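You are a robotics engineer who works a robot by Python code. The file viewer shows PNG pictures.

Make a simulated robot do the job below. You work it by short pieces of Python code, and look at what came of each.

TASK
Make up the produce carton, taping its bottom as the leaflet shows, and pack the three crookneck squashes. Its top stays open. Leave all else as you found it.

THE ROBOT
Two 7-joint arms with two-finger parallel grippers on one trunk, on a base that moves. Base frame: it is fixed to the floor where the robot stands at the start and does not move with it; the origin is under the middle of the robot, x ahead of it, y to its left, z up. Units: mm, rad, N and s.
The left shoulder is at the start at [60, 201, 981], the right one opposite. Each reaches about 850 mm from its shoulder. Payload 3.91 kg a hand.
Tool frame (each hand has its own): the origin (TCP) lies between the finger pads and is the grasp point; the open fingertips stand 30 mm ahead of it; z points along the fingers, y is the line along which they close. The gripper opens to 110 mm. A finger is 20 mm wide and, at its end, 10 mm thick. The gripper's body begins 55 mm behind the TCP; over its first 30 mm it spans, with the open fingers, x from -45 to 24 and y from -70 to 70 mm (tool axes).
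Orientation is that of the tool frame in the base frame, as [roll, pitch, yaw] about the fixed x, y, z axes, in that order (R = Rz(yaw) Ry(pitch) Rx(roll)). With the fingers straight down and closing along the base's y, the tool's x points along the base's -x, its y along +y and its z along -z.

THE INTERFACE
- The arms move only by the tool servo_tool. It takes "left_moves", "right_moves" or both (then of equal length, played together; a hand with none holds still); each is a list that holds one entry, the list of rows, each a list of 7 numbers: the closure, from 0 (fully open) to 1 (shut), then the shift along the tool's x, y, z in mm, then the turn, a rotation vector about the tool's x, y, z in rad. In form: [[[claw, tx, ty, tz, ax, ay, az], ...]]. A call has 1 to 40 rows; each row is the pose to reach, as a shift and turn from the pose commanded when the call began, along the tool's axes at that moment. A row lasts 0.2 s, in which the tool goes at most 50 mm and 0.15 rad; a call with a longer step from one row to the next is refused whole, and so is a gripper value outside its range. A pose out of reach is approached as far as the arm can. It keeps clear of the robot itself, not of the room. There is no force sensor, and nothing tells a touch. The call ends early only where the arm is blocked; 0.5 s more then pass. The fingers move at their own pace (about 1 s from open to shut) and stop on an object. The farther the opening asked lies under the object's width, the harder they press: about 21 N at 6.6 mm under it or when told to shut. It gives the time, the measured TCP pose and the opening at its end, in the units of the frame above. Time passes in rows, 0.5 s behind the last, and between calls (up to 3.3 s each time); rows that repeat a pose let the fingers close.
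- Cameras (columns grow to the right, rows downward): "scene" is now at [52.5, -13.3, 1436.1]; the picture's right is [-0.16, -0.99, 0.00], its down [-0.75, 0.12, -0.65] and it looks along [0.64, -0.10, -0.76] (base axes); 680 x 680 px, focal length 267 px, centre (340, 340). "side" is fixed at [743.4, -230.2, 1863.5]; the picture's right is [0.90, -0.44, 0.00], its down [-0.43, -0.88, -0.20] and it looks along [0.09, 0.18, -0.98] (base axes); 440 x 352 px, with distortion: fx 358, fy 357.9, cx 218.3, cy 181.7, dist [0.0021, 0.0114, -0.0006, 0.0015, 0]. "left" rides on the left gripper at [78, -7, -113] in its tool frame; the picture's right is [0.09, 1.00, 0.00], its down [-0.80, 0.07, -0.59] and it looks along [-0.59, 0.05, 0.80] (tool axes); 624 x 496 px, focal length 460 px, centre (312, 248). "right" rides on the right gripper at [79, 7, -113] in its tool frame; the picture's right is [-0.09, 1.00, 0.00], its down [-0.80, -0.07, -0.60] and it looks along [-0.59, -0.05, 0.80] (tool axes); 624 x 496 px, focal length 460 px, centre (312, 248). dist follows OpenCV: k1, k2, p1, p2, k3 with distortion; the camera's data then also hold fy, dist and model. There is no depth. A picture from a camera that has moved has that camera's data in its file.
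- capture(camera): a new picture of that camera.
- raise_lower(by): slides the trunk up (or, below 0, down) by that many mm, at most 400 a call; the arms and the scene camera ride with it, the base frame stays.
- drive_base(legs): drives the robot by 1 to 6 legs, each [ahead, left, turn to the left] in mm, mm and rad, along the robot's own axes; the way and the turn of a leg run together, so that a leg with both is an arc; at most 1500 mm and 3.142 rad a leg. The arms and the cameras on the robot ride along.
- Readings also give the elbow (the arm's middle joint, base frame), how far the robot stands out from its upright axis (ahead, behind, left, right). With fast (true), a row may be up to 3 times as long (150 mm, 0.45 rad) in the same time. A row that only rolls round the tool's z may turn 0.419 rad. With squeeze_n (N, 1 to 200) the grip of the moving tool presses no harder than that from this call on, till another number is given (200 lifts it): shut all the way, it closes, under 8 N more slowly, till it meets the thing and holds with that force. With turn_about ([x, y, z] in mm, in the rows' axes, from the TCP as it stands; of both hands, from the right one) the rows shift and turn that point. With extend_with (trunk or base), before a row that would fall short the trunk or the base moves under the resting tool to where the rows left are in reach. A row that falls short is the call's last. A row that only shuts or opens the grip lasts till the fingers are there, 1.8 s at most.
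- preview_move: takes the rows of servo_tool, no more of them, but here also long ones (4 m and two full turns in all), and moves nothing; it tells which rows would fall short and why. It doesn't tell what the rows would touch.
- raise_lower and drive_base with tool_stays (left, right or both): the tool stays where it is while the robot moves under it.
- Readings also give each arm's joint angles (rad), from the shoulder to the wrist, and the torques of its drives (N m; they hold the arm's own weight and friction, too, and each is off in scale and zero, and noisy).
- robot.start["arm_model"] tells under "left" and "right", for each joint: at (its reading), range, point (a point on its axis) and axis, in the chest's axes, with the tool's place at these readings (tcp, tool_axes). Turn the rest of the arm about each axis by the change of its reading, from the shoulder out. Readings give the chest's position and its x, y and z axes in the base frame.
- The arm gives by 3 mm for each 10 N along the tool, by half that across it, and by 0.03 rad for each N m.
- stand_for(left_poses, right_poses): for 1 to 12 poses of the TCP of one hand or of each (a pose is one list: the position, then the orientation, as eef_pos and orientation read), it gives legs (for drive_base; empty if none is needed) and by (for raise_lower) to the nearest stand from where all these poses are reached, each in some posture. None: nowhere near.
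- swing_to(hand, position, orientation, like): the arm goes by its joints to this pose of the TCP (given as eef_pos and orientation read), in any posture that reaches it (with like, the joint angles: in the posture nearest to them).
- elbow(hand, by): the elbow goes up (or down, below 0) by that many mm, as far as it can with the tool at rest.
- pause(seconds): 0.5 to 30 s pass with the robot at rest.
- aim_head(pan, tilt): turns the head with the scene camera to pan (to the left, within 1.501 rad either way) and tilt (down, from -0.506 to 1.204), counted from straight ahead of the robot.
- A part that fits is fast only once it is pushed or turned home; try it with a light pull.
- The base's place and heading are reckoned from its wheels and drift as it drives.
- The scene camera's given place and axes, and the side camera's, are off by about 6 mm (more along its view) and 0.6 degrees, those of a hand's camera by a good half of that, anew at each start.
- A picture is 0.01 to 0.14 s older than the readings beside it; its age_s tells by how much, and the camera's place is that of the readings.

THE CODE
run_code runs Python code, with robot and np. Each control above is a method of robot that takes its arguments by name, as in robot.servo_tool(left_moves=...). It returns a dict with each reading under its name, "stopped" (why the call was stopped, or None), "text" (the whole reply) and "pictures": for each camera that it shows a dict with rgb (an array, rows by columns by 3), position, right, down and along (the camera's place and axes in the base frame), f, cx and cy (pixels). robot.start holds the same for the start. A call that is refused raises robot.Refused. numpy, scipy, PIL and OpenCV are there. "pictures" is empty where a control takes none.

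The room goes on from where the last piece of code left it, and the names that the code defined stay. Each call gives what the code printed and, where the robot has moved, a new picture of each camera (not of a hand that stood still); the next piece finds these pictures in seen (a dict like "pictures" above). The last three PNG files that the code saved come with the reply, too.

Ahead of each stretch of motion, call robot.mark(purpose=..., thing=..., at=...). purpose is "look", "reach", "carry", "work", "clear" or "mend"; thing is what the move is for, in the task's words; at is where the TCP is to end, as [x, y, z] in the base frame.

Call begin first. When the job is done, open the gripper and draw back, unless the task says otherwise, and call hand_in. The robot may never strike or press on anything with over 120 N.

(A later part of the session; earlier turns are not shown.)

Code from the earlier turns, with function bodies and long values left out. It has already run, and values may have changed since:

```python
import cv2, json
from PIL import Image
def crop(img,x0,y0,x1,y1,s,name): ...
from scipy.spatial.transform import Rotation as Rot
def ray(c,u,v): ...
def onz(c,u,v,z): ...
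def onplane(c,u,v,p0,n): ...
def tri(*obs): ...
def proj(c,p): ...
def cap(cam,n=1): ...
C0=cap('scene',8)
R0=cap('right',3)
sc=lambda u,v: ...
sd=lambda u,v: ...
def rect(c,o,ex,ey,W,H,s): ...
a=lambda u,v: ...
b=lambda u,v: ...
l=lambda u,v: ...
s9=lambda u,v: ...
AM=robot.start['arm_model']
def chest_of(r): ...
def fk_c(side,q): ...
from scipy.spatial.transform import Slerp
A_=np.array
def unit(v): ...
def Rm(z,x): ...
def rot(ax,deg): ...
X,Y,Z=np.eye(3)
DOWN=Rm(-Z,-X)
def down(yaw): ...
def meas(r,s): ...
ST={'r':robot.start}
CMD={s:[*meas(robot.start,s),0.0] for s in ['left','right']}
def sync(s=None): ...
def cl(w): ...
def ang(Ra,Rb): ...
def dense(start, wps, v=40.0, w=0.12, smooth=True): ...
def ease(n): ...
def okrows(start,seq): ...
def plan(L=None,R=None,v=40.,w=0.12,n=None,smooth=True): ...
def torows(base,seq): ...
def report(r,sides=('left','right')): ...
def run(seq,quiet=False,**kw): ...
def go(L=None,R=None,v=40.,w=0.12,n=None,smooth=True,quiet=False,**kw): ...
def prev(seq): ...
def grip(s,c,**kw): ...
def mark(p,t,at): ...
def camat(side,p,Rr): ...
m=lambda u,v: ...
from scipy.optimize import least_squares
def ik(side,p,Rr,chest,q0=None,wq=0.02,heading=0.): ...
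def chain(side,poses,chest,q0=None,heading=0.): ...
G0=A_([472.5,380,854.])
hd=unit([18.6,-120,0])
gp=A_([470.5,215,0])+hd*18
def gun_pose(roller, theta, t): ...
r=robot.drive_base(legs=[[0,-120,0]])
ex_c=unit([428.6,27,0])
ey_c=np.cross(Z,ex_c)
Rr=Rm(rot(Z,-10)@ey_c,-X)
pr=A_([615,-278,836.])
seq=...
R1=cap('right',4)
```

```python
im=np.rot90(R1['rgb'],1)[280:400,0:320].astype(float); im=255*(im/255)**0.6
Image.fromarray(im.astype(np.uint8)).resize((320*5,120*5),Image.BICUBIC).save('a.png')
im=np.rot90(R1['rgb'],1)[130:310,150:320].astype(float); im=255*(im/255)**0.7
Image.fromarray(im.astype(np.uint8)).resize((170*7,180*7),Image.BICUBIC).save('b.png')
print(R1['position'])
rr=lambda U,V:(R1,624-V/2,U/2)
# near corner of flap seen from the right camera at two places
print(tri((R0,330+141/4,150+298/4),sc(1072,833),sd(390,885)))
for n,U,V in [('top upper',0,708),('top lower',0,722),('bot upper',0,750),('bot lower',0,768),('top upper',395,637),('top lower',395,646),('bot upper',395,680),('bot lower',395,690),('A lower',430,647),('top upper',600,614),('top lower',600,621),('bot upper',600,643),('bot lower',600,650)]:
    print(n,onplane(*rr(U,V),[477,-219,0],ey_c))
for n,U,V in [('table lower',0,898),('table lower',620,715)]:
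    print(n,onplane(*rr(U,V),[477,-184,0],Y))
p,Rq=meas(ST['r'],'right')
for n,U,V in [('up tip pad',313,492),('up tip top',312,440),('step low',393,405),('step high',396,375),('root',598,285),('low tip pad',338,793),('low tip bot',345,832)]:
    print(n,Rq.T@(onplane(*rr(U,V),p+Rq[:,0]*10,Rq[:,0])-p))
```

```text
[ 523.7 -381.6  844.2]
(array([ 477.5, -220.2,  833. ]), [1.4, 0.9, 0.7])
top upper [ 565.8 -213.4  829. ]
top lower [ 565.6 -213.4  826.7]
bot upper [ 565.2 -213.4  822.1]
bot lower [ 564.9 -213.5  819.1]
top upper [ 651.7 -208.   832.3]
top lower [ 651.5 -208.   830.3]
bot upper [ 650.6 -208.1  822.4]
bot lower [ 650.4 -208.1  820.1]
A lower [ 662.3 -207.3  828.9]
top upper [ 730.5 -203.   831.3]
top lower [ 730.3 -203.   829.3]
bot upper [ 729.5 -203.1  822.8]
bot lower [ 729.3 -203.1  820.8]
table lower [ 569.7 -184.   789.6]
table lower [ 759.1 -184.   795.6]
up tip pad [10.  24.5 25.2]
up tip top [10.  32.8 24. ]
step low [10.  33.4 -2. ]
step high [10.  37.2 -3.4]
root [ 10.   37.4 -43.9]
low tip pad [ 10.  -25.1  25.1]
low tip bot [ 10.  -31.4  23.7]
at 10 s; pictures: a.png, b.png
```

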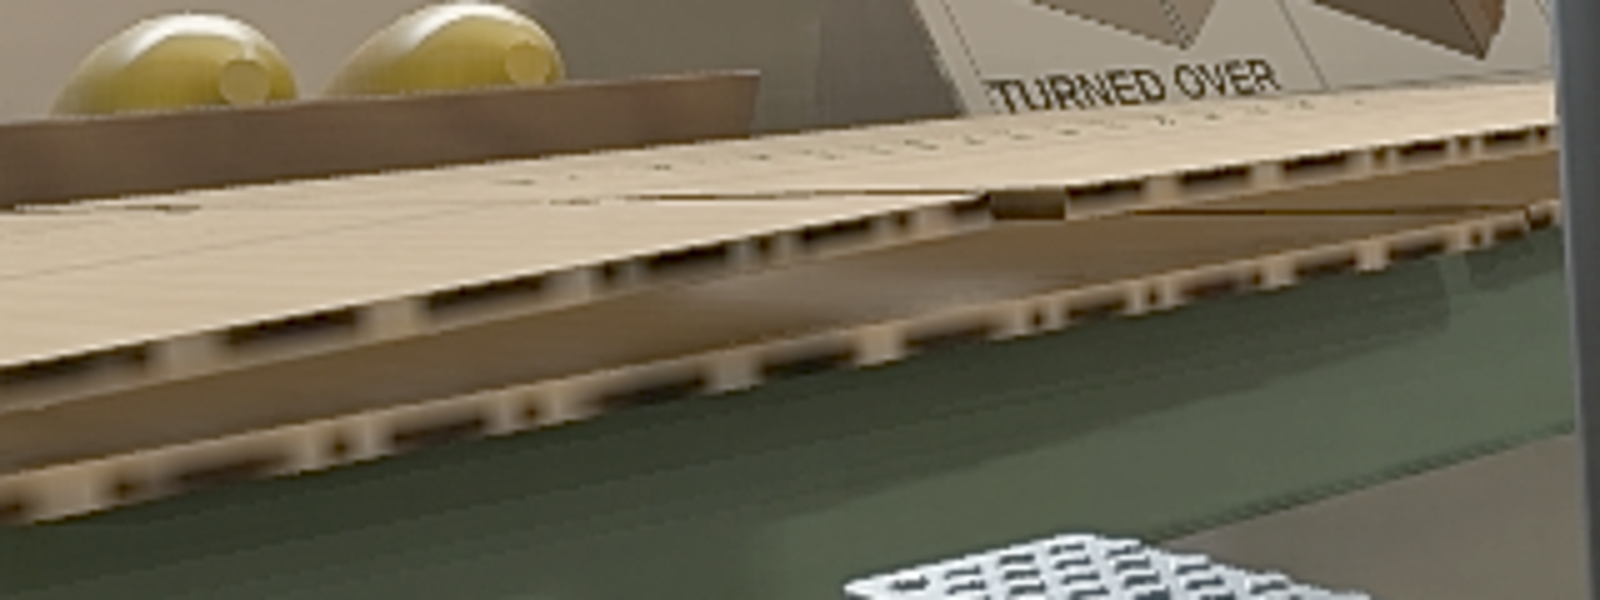

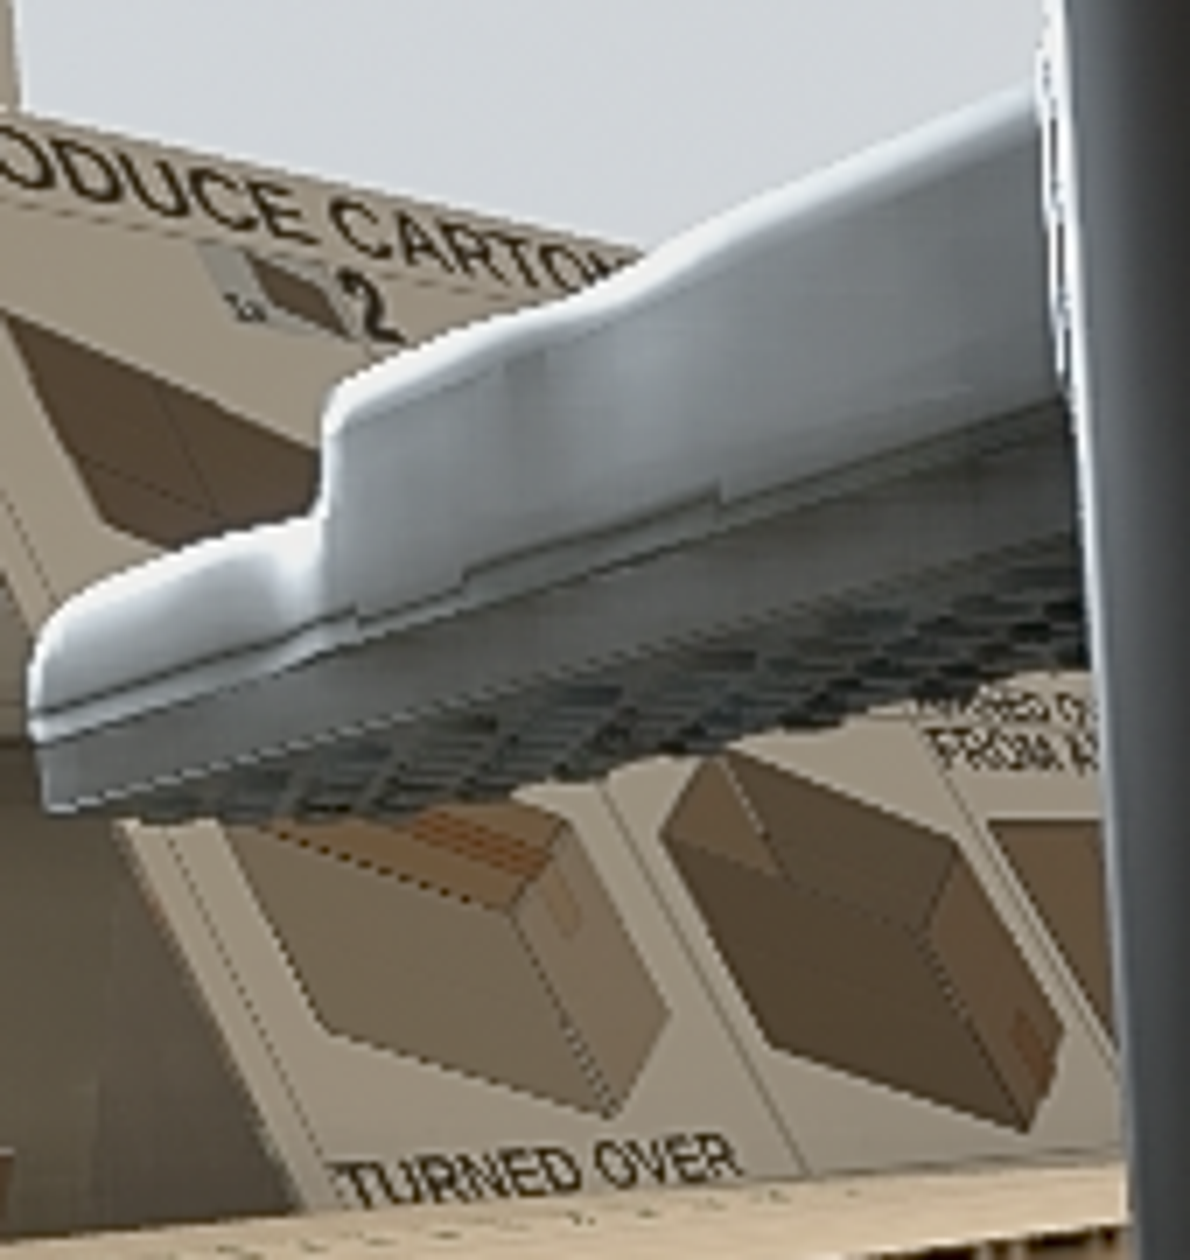

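```python
mark('reach','produce carton',[626,-250,818])
Rr=Rm(ey_c,-ex_c)
pr=A_([628,-250,818.5])
Rl=down(35)
go(L=[([520,85,935],rot(Z,48)@DOWN,0.6),([606,46,885],Rl,1.0),([610,44,866],Rl,1.0)],R=[(pr,Rr,cl(17))])
R2=cap('right',4); L3=cap('left',2); S2=cap('side',6); C2=cap('scene',6)
im=np.rot90(R2['rgb'],1)[240:400,60:320].astype(float); im=255*(im/255)**0.6
Image.fromarray(im.astype(np.uint8)).resize((260*5,160*5),Image.BICUBIC).save('a.png')
ims=[rect(c,A_([570,-290,826.]),X,Y,120,130,5) for c in (S2,C2)]
Image.fromarray(np.hstack(ims)).save('b.png')
```

```text
left pos [610.   44.3 865.4] err [ 0.   0.3 -0.6] angerr 0.2 w 0.0 q [-0.14, 0.92, -0.04, 1.09, -0.34, 1.19, 0.86] tq [-6.3, -18.77, 1.2, -5.93, 0.13, -0.19, 0.08] elb [322.8, 116.7, 1186.5]
right pos [ 626.9 -249.4  818.6] err [-1.1  0.6  0.1] angerr 0.3 w 17.1 q [0.41, 1.45, 0.35, 0.65, 0.75, 1.61, -0.52] tq [-6.6, -18.31, 4.01, -3.78, 0.98, 0.65, 0.0] elb [364.7, -461.0, 974.5]
t 12.4 chest [1.4, -117.7, 981.0] stopped None
at 12 s; pictures: scene, right, left, side, a.png, b.png
```

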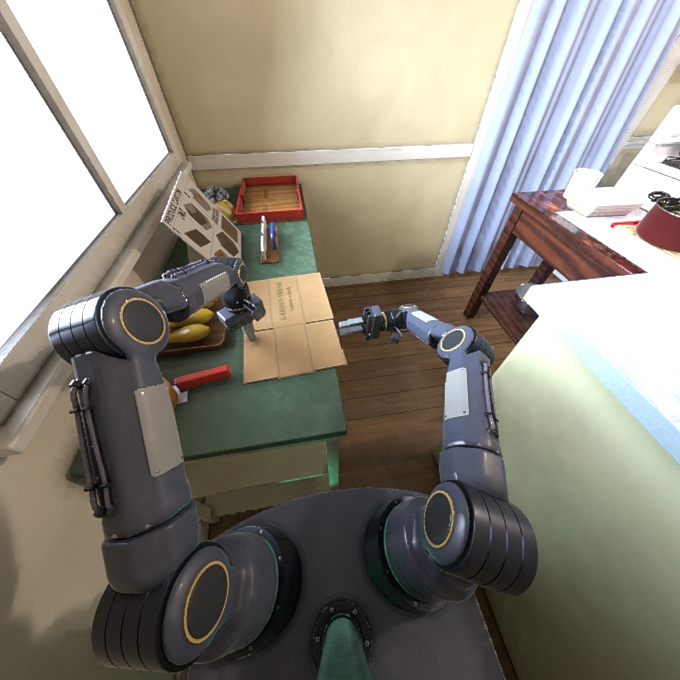

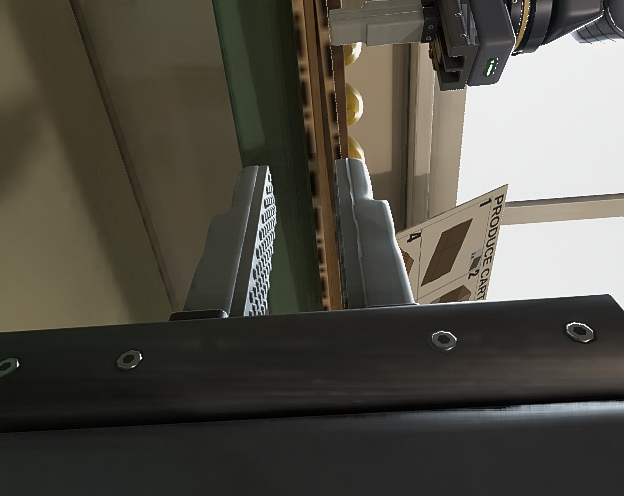

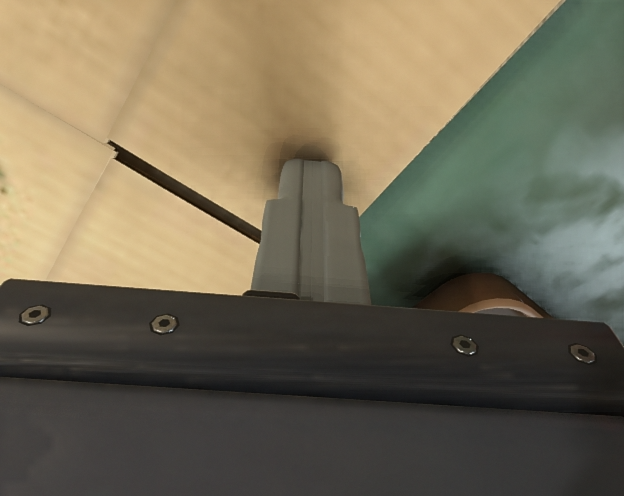

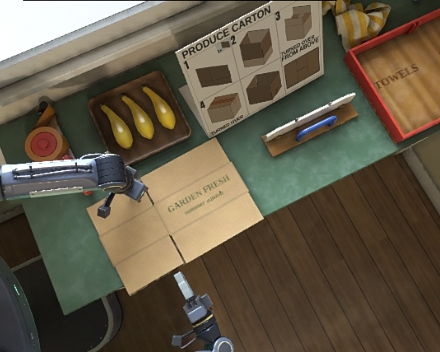

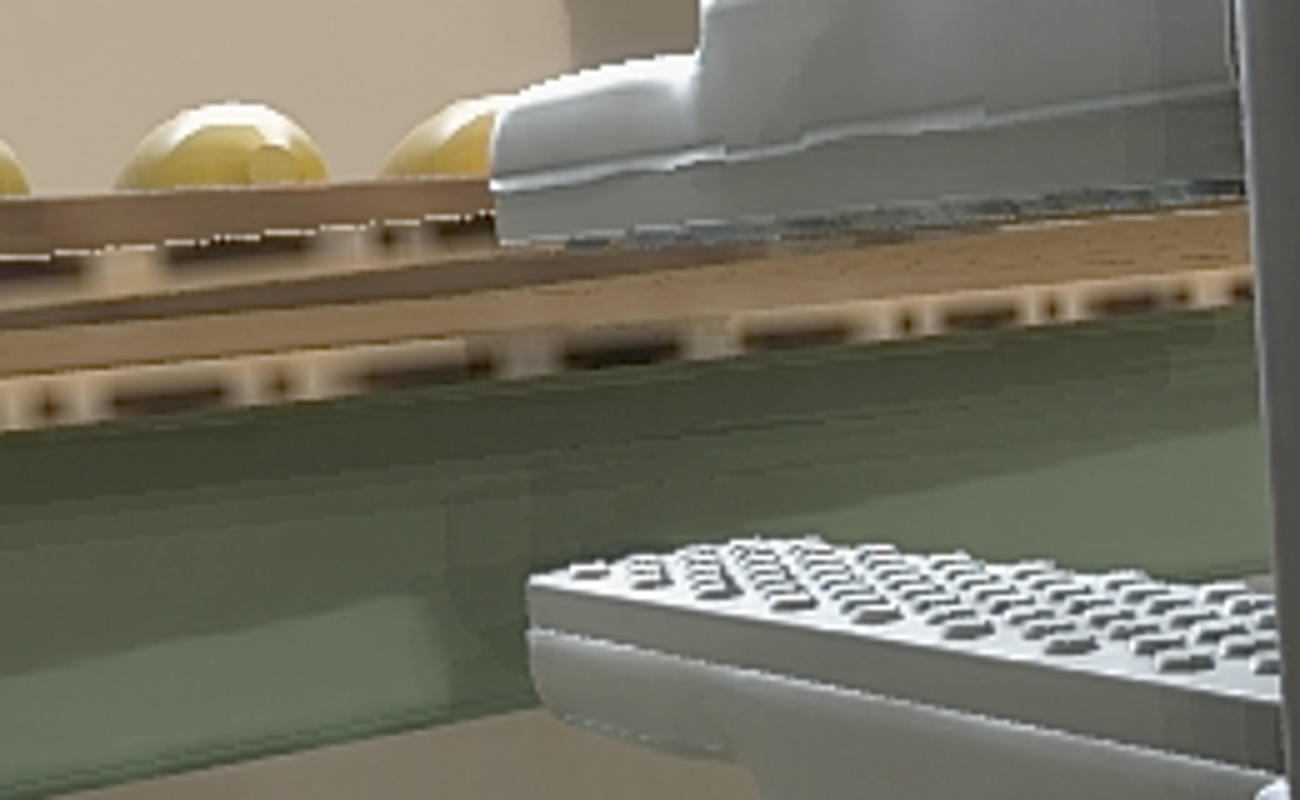

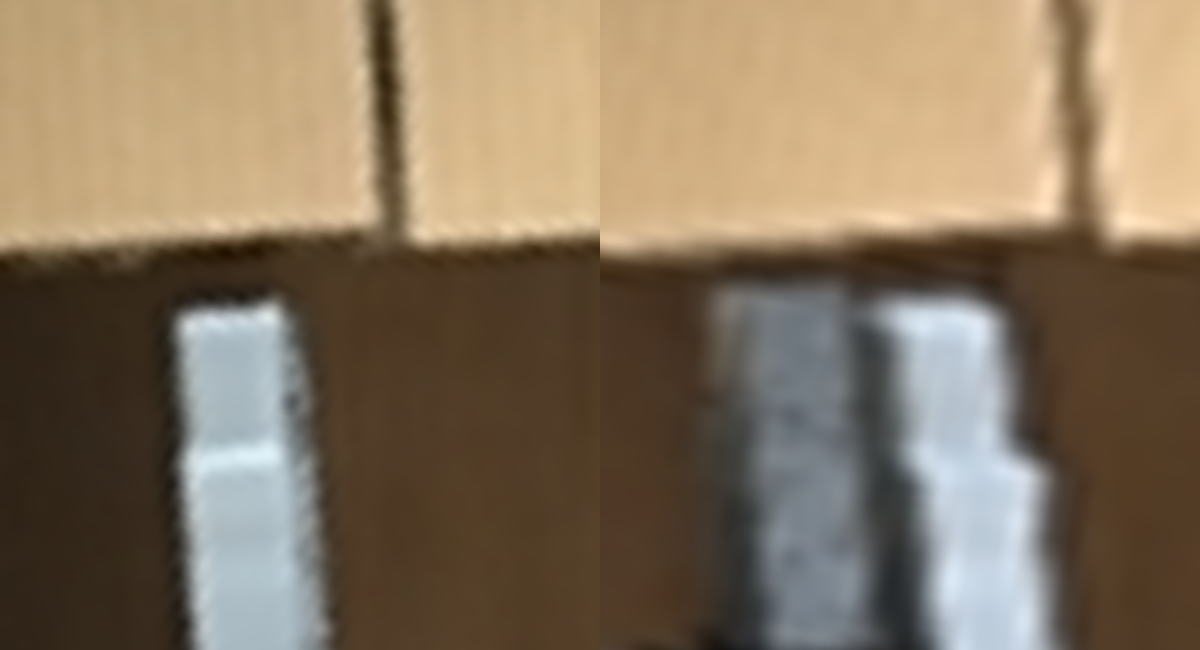

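```python
f1=lambda U,V:(R1,624-(280+V/5),U/5)
f2=lambda U,V:(R2,624-(240+V/5),60+U/5)
p,Rq=meas(ST['r'],'right')
for a1,a2 in [((345,443),(45,403)),((530,405),(275,380)),((735,372),(520,355)),((880,345),(710,340)),((1040,315),(905,322)),((1145,297),(1050,305))]:
    w,e=tri(f1(*a1),f2(*a2)); print('C',w,e,Rq.T@(w-p))
for a1,a2 in [((185,355),(120,272)),((390,315),(340,243))]:
    w,e=tri(f1(*a1),f2(*a2)); print('D',w,e,Rq.T@(w-p))
# fingertip corner from both pads, at openings 49.8 and 17.1
p1,Rq1=A_([612.4,-277.9,835.8]),None
ct=dict(position=Rq.T@(R2['position']-p),right=Rq.T@R2['right'],down=Rq.T@R2['down'],along=Rq.T@R2['along'],f=R2['f'],cx=312,cy=248)
obs=[]
for yy,(c_,u,v) in [(24.9,rr(313,492)),(-24.9,rr(338,793)),(8.55,f2(498,243)),(-8.55,f2(530,577))]:
    cc=dict(ct); cc['position']=ct['position']-A_([0,yy,0]); obs.append((cc,u,v))
print('tip corner',tri(*obs))
obs=[]
for yy,(c_,u,v) in [(55,(0,468,150)),(-55,(0,141,177))]:
    cc=dict(ct); cc['position']=ct['position']-A_([0,yy,0]); obs.append((cc,u,v))
print('tip corner open',tri(*obs))
print('D under',[Rq.T@(onplane(*f2(*q),p+Rq[:,2]*41,Rq[:,2])-p) for q in [(490,245),(490,215)]],'C top',[Rq.T@(onplane(*f2(*q),p+Rq[:,2]*37,Rq[:,2])-p) for q in [(490,338),(490,380)]])
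```

```text
C [ 588.  -212.5  819.5] [0.7, 0.7] [36.4  0.9 39.3]
C [ 603.9 -209.4  819.5] [0.8, 0.8] [20.3  0.9 41.4]
C [ 621.4 -211.1  819.6] [0.7, 0.7] [ 2.9  1.1 38.6]
C [ 640. -205.  819.] [0.6, 0.6] [-16.    0.6  43.5]
C [ 658.9 -204.3  819.1] [0.8, 0.8] [-34.9   0.7  42.9]
C [ 678.2 -197.9  818.6] [0.2, 0.2] [-54.5   0.3  48.1]
D [ 607.  -134.9  824.2] [5.3, 5.3] [ 12.3   5.9 115.5]
D [ 626.9 -140.5  825.7] [5.6, 5.6] [ -7.1   7.4 108.6]
tip corner (array([13.8, -2.1, 18.7]), [0.9, 1.0, 2.1, 2.1])
tip corner open (array([ 9.9, -2.8, 26.2]), [0.2, 0.2])
D under [array([ 3.9,  8.7, 41. ]), array([ 3.7, 10.9, 41. ])] C top [array([ 6.4,  2. , 37. ]), array([ 6.6, -1. , 37. ])]
at 12 s; pictures: none, as the robot has not moved
```

```python
mark('work','produce carton',pr+ey_c*11.7-Z*10)
p1=pr+ey_c*11.7-Z*1
go(L=[([610,44,853],Rl),([610,44,851],Rl)],R=[(p1,Rr),(p1-Z*9,Rr)],v=5,smooth=False)
R3=cap('right',3)
def rshow(c,name='a.png',r0=240,r1=400,c0=60,c1=320,s=5,g=0.6):
    im=np.rot90(c['rgb'],1)[r0:r1,c0:c1].astype(float); im=255*(im/255)**g
    Image.fromarray(im.astype(np.uint8)).resize(((c1-c0)*s,(r1-r0)*s),Image.BICUBIC).save(name)
rshow(R3,c0=0,r0=220)
```

```text
left pos [609.7  44.  862.3] err [-0.3  0.  11.3] angerr 0.7 w 0.0 q [-0.14, 0.93, -0.05, 1.09, -0.34, 1.17, 0.86] tq [-2.79, -5.87, -0.17, -1.21, 0.22, -1.24, 0.06] elb [327.2, 114.8, 1184.8]
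right pos [ 625.2 -237.9  812.7] err [-2.1  0.4  4.2] angerr 0.5 w 19.3 q [0.4, 1.47, 0.36, 0.64, 0.76, 1.6, -0.53] tq [-4.52, -14.16, 0.71, -2.73, -0.97, -0.4, -0.03] elb [368.9, -451.7, 967.4]
t 14.2 chest [-1.6, -117.6, 980.7] stopped None
at 14 s; pictures: scene, right, left, side, a.png
```

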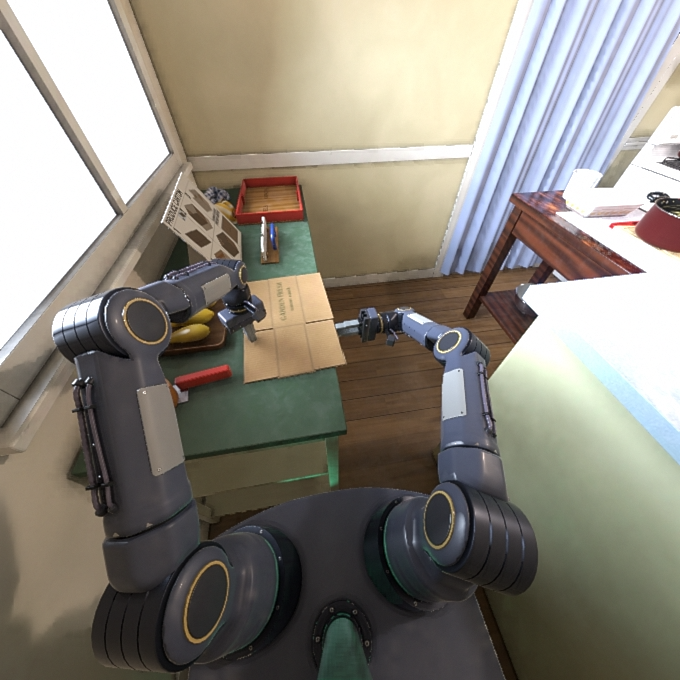

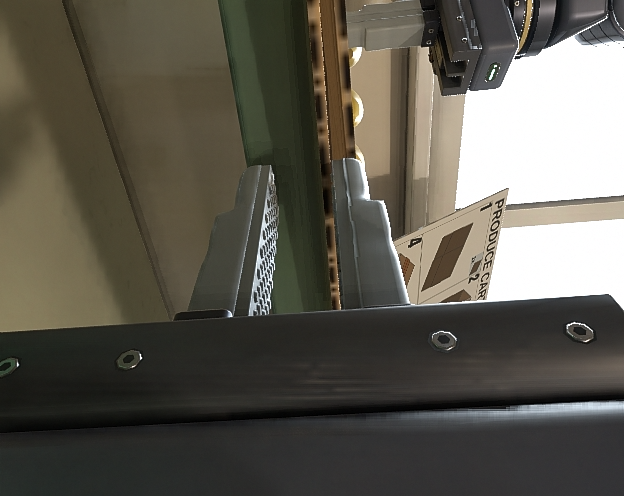

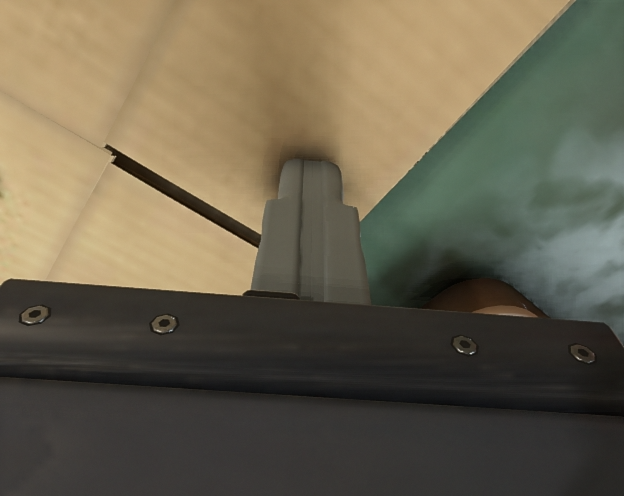

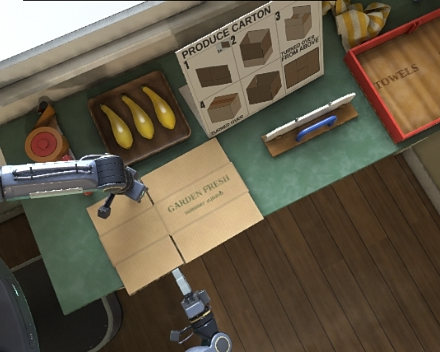

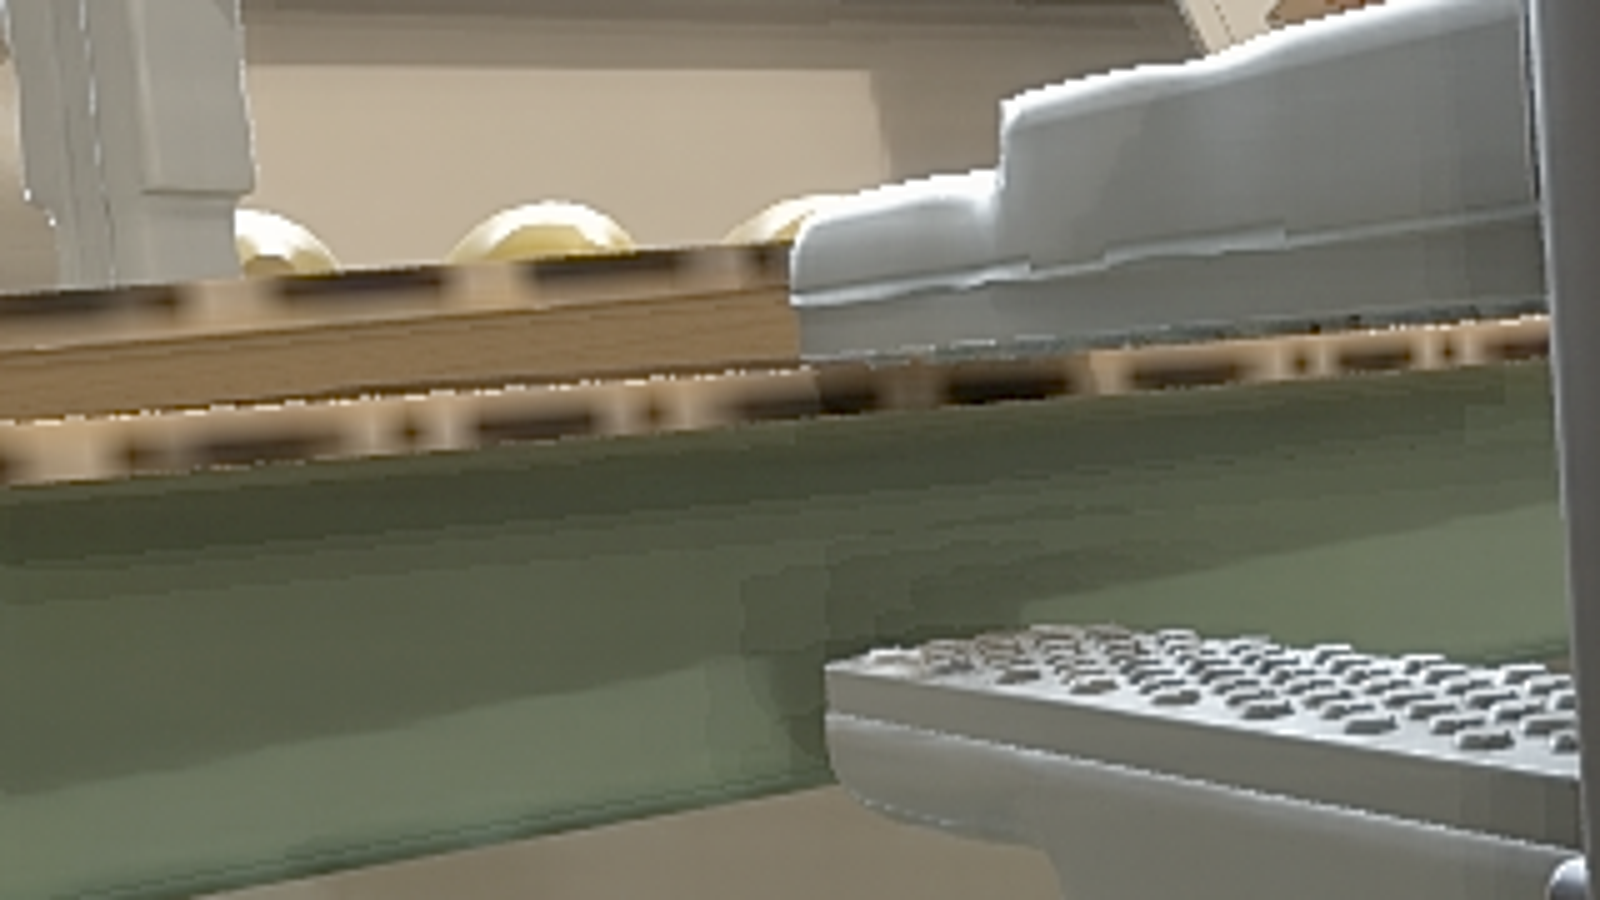

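```python
go(L=[([610,44,856],Rl)],R=[(p1-Z*14.5,Rr)],v=5,smooth=False)
R3=cap('right',3); rshow(R3,c0=0,r0=220)
```

```text
left pos [609.8  44.1 862.5] err [-0.2  0.1  6.5] angerr 0.5 w 0.0 q [-0.14, 0.93, -0.05, 1.09, -0.34, 1.18, 0.86] tq [-4.0, -12.08, 0.27, -2.87, 0.12, -0.81, 0.08] elb [327.2, 114.8, 1184.8]
right pos [ 626.3 -238.2  812.2] err [-1.   0.1  9.2] angerr 1.3 w 21.2 q [0.4, 1.49, 0.36, 0.63, 0.76, 1.61, -0.53] tq [-3.5, -11.85, -2.11, -1.62, -2.42, -1.24, -0.08] elb [372.4, -452.0, 961.8]
t 15.4 chest [-1.1, -117.5, 980.5] stopped None
at 15 s; pictures: scene, side, a.png
```

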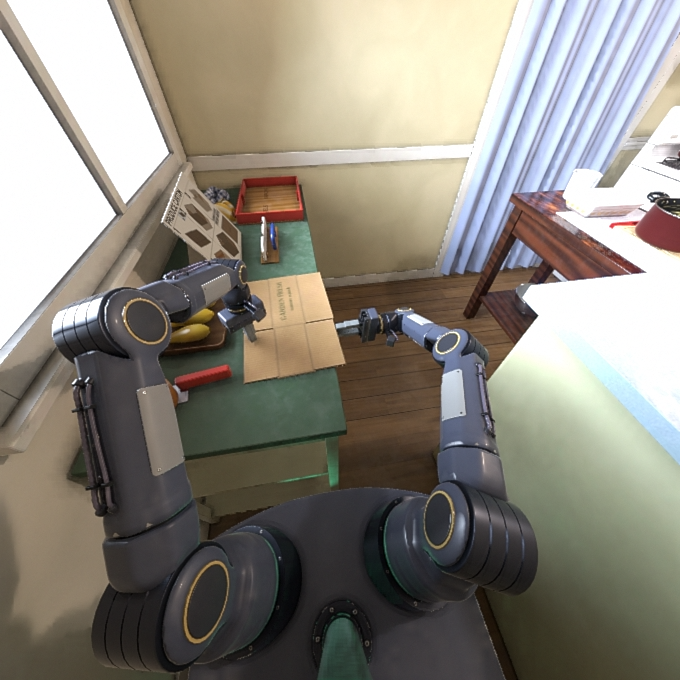

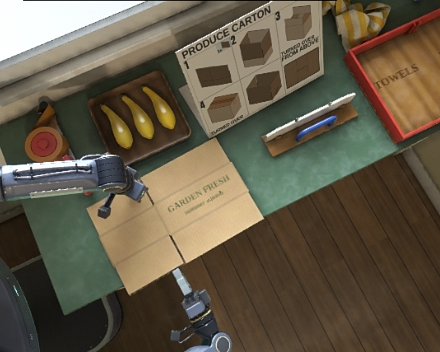

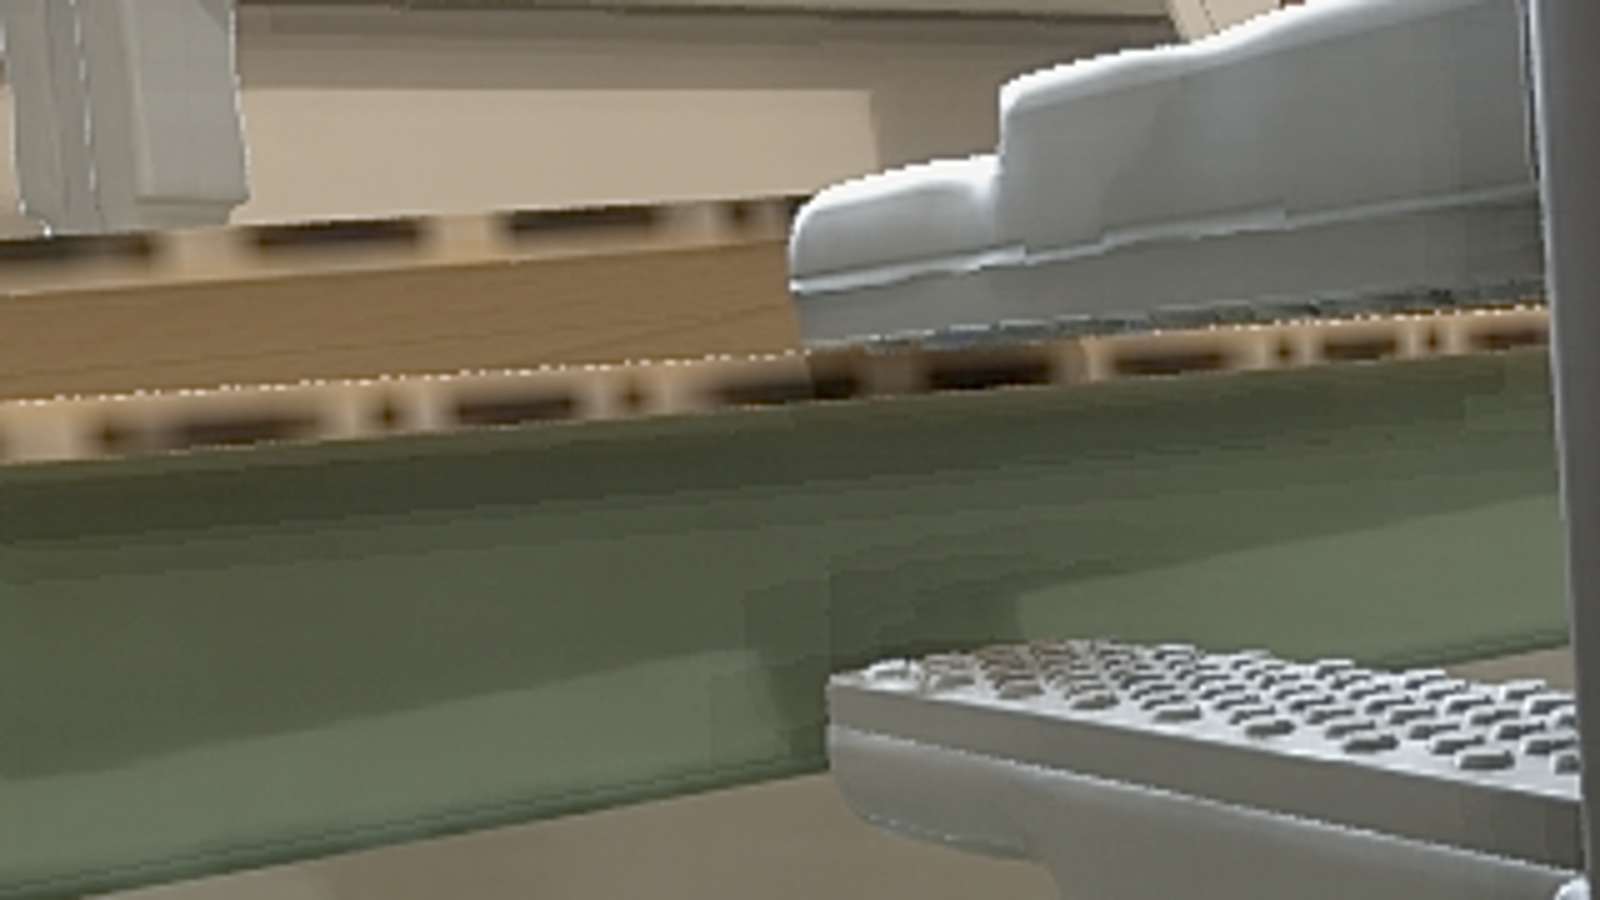

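```python
S3=cap('side',6); C3=cap('scene',6); L4=cap('left',2)
ims=[[rect(c,A_([430,-260,826.]),X,Y,500,380,1.5) for c in cc] for cc in ((S2,S3),(C2,C3))]
Image.fromarray(np.vstack([np.hstack(r_) for r_ in ims])).save('a.png')
d1=np.clip(128+2*(S3['rgb'].astype(int)-S2['rgb'].astype(int)),0,255).astype(np.uint8)
d2=np.clip(128+2*(C3['rgb'].astype(int)-C2['rgb'].astype(int)),0,255).astype(np.uint8)
Image.fromarray(np.hstack([cv2.resize(d1[120:310,70:280],None,fx=4,fy=4),cv2.resize(d2[235:425,210:400],None,fx=4,fy=4)])).save('b.png')
Image.fromarray(np.hstack([L3['rgb'],L4['rgb']])).save('c.png')
```

```text
at 15 s; pictures: a.png, b.png, c.png
```

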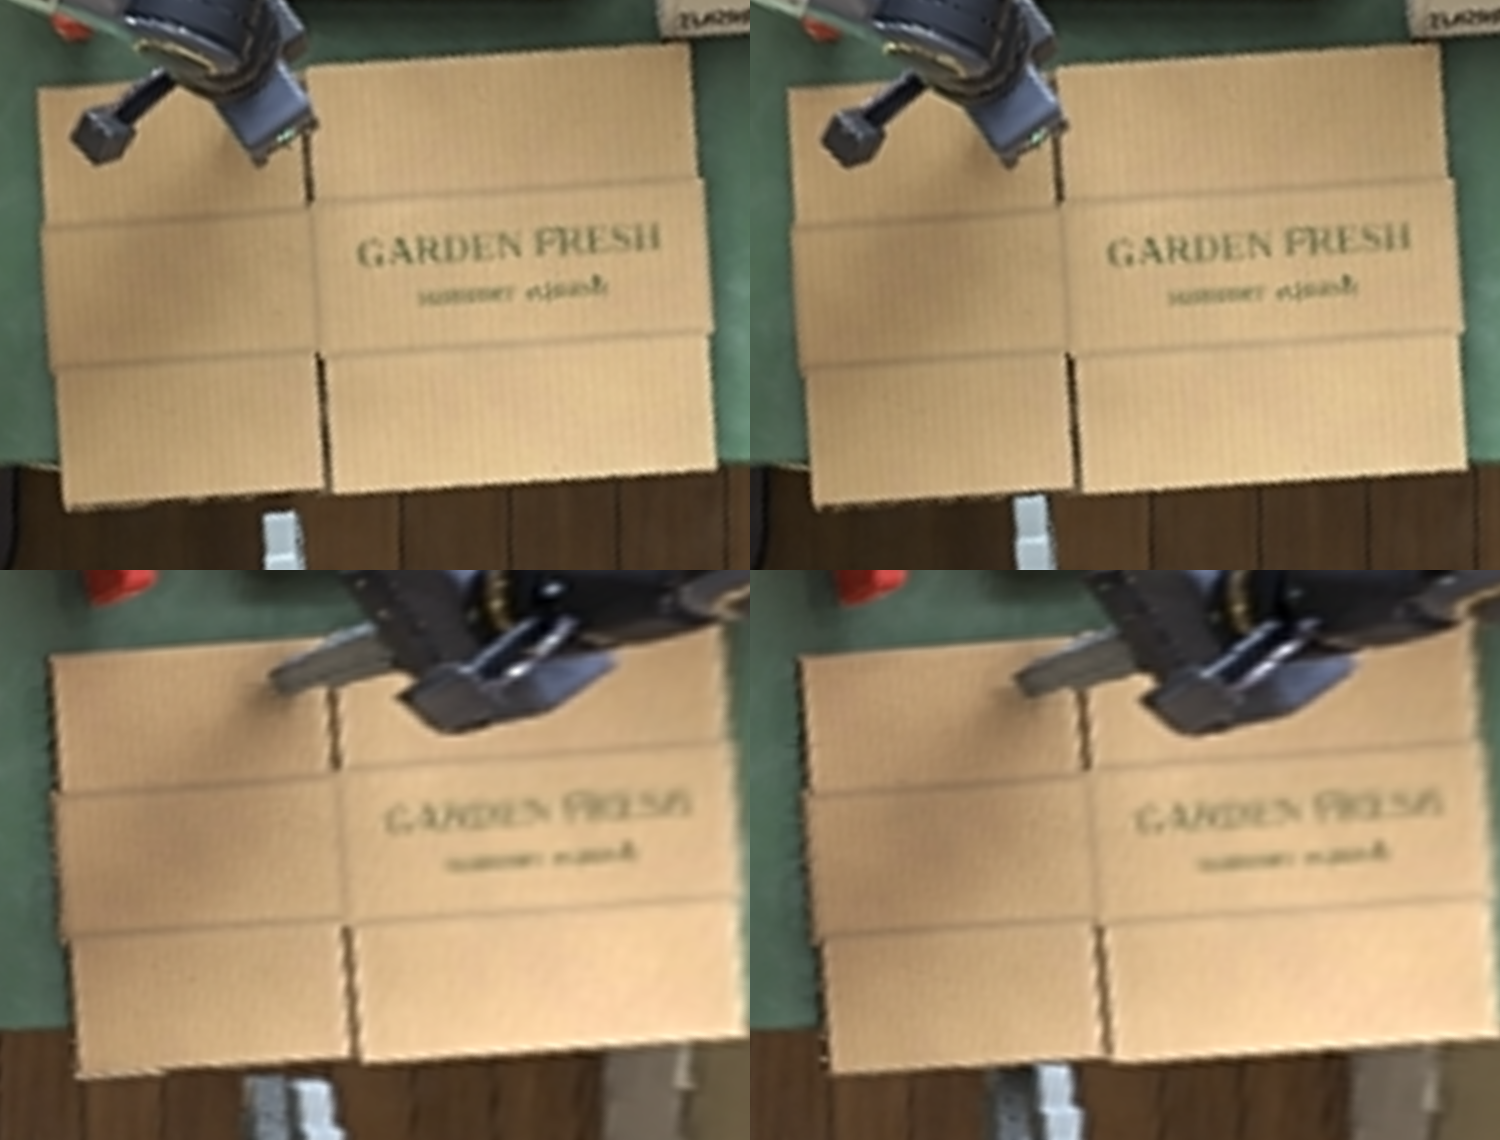

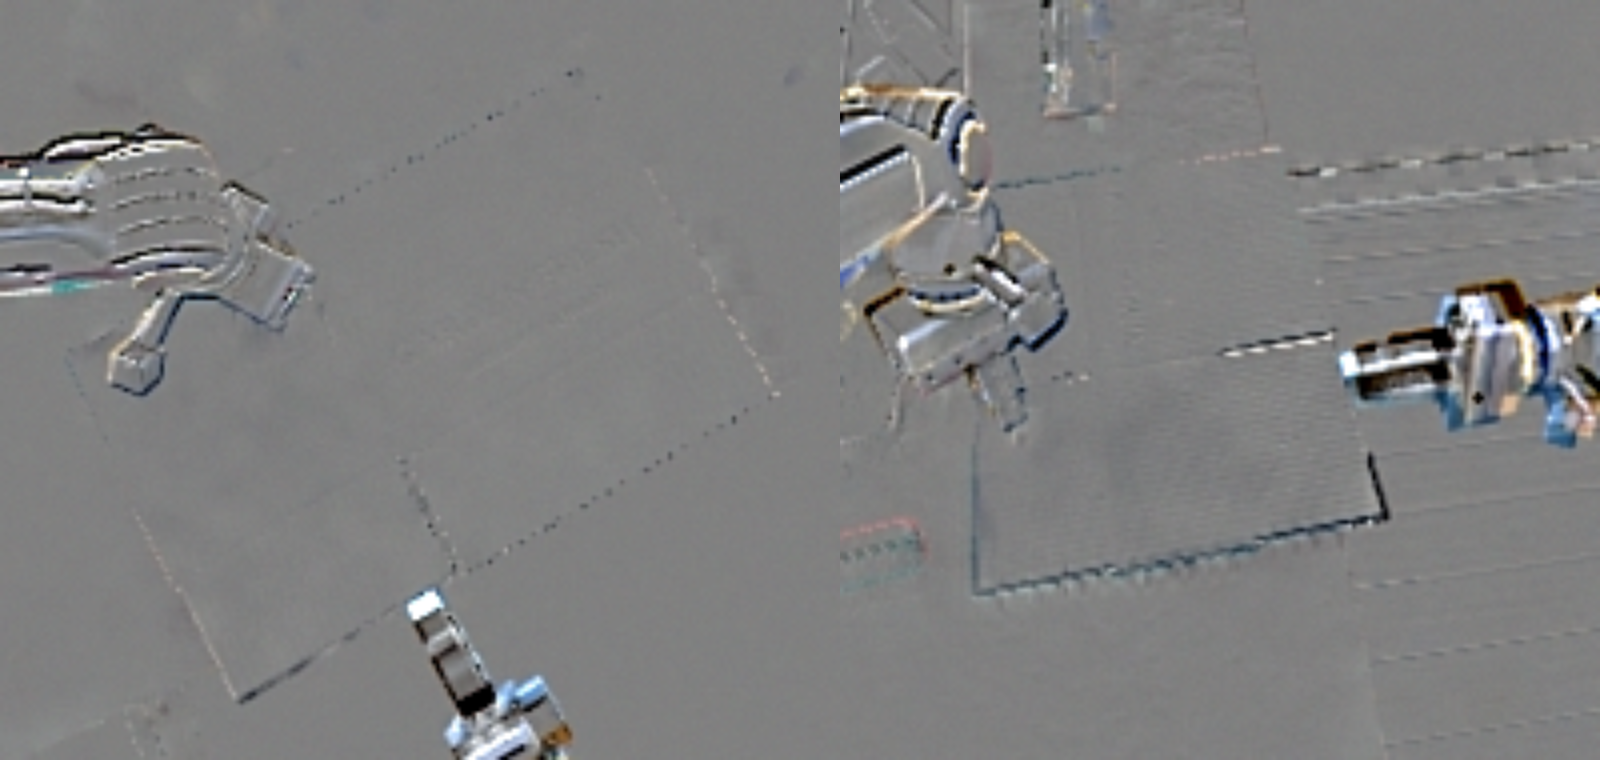

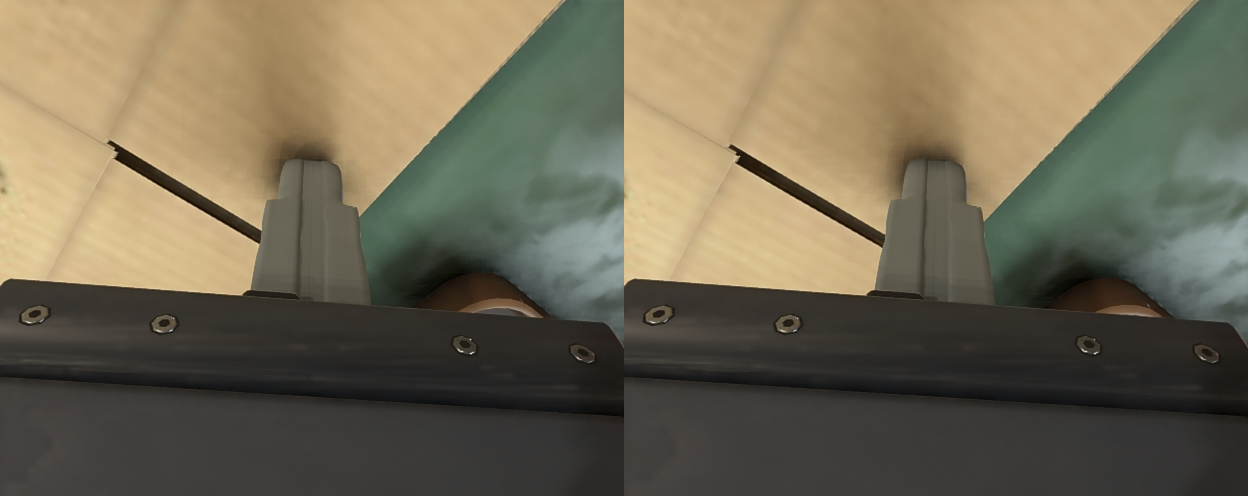

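```python
pp=A_([p1[0],p1[1],821.3])
mark('work','produce carton',pp-ey_c*55)
rowsR=[(pp-Z*12,Rr,cl(17)),(pp-Z*7.5,Rr,cl(17)),(pp-Z*5,Rr,cl(9)),(pp-Z*2,Rr,1.0),(pp,Rr,1.0),(pp,Rr,1.0),(pp,Rr,1.0)]
pl=A_([610,44,866.])
rowsL=[(A_([610,44,z]),Rl,1.0) for z in (858,860,861,862,863,865,866)]
for u in ease(6):
    rowsR.append((pp-ey_c*55*u,Rr,1.0)); rowsL.append((pl-ey_c*55*u,Rl,1.0))
run({'left':rowsL,'right':rowsR})
R4=cap('right',3); rshow(R4,c0=0,r0=220)
```

```text
left pos [612.5 -11.2 865.5] err [-1.  -0.3 -0.5] angerr 0.2 w 0.0 q [-0.24, 0.99, -0.04, 1.03, -0.32, 1.22, 0.95] tq [-6.31, -19.23, 1.06, -6.1, 0.08, -0.2, 0.07] elb [333.5, 83.8, 1178.6]
right pos [ 630.3 -293.2  820.4] err [-0.4  0.  -0.9] angerr 0.4 w 2.6 q [0.45, 1.48, 0.35, 0.52, 0.74, 1.73, -0.46] tq [-6.48, -19.6, 3.62, -3.42, 1.02, 0.46, -0.03] elb [361.1, -467.5, 959.2]
t 19.1 chest [1.7, -118.2, 980.4] stopped None
at 19 s; pictures: scene, right, left, side, a.png
```

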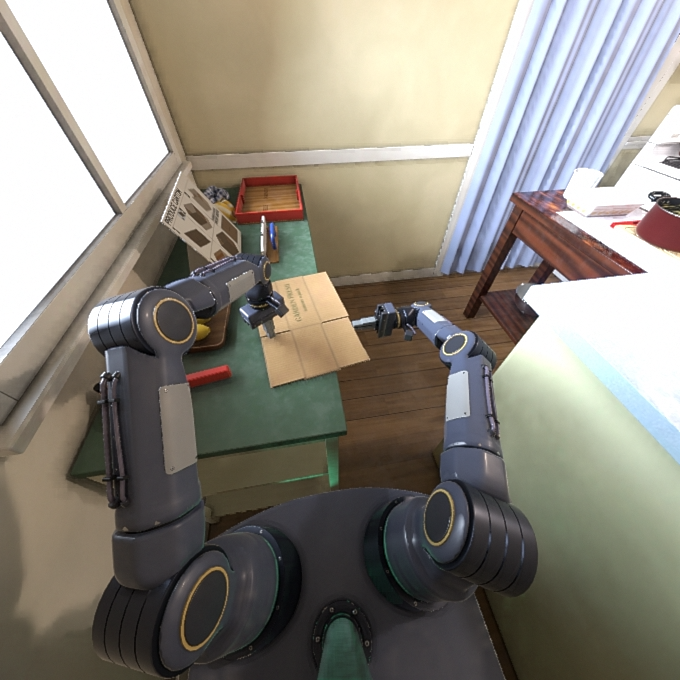

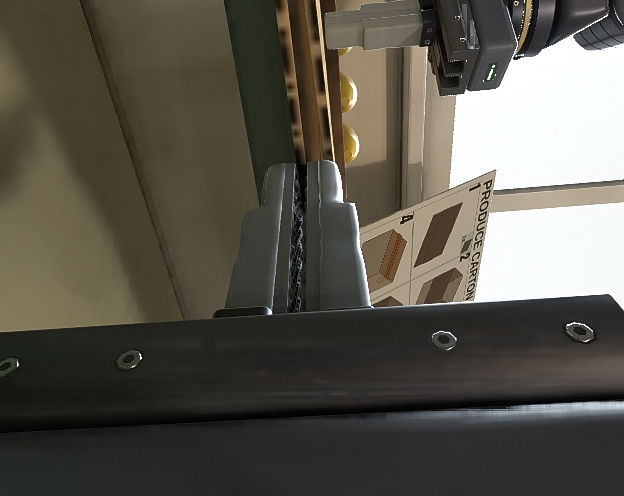

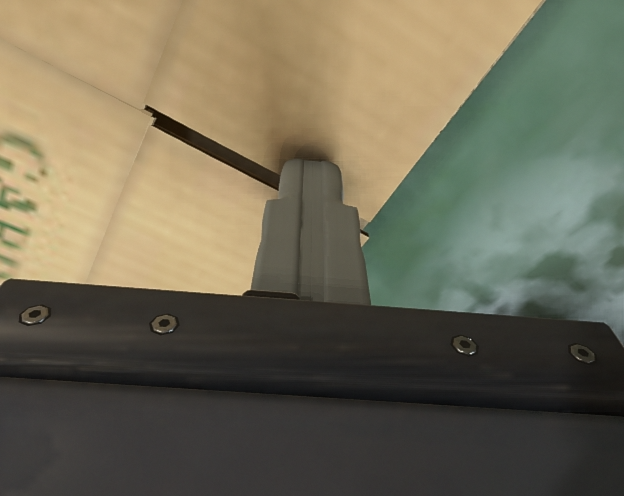

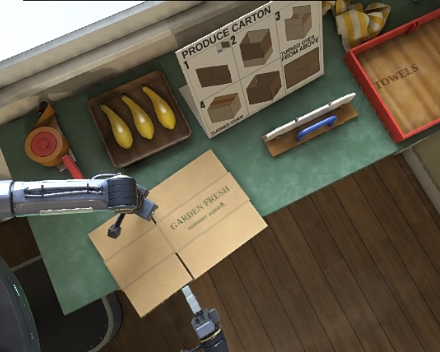

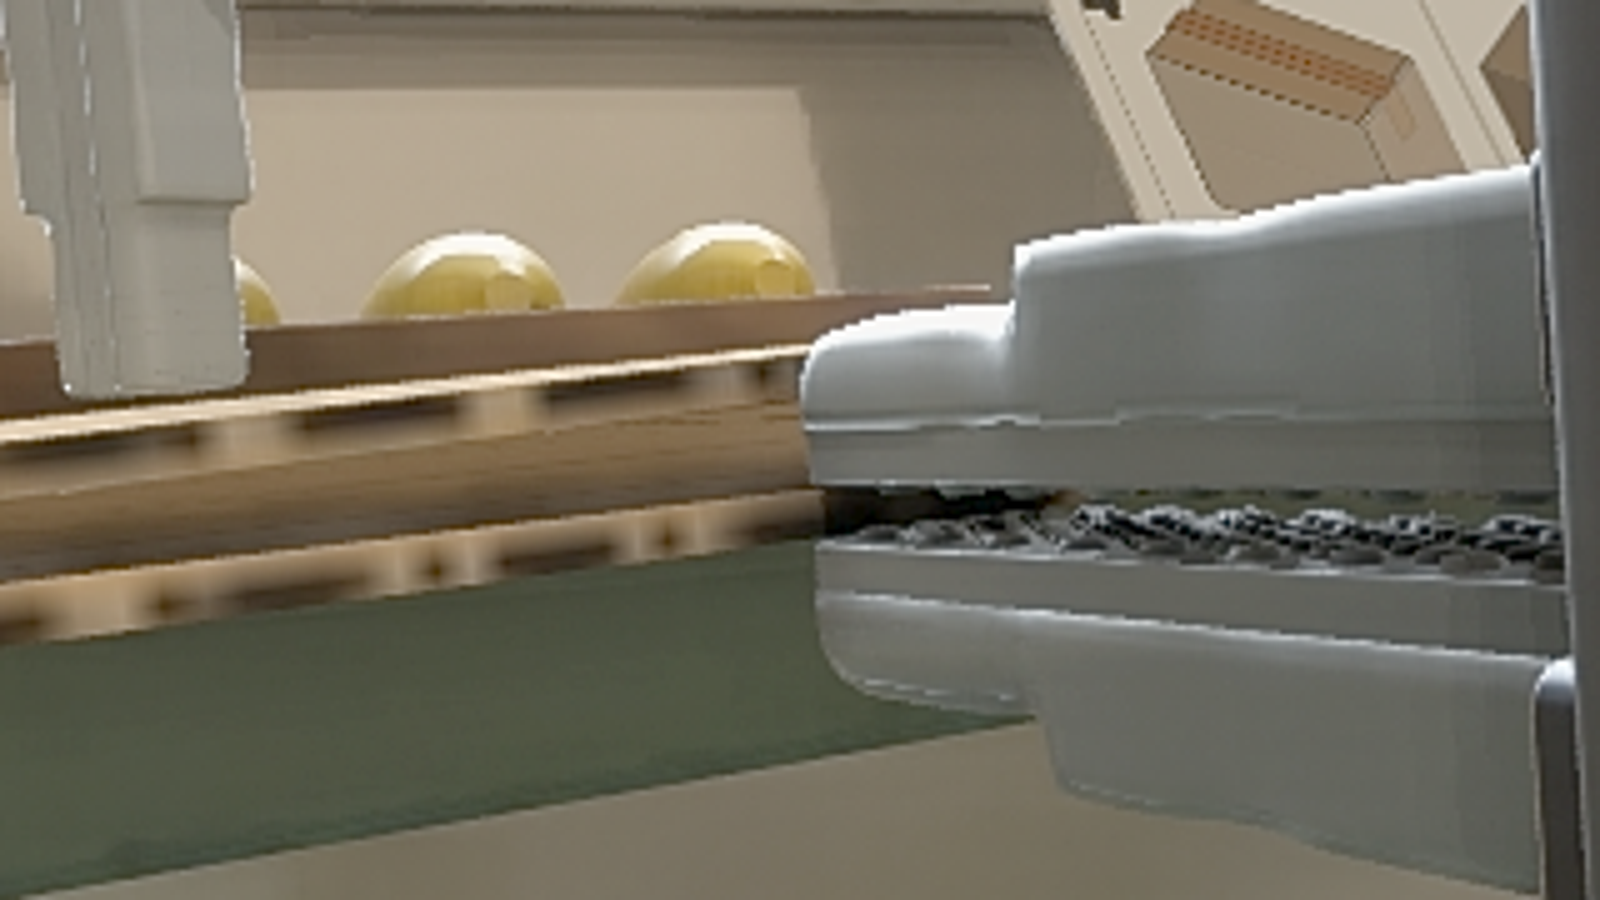

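```python
pq=CMD['right'][0].copy(); pl=CMD['left'][0].copy()
tip=pq+ey_c*27
Rr2=rot(ex_c,4)@Rr
pq2=tip-Z*9-Rr2[:,2]*27
mark('work','produce carton',pq2)
go(L=[(pl-Z*8,Rl),(pl-Z*8,Rl)],R=[(pq-Z*0.5,Rr),(pq2,Rr2)],v=4,smooth=False)
R4=cap('right',3); rshow(R4,c0=0,r0=220)
```

```text
left pos [614.2 -11.5 862.5] err [ 0.7 -0.6  4.5] angerr 0.2 w 0.0 q [-0.24, 0.99, -0.05, 1.03, -0.33, 1.21, 0.95] tq [-4.64, -12.4, 0.72, -3.92, 0.29, -0.78, -0.01] elb [334.0, 86.8, 1177.1]
right pos [ 628.6 -291.7  810.9] err [-2.1  1.4  0.5] angerr 0.2 w 0.1 q [0.45, 1.55, 0.38, 0.43, 0.76, 1.78, -0.46] tq [-6.66, -19.29, 3.14, -3.85, 0.97, 0.56, 0.01] elb [362.6, -459.9, 938.8]
t 20.5 chest [2.3, -117.6, 981.6] stopped None
at 21 s; pictures: scene, right, side, a.png
```

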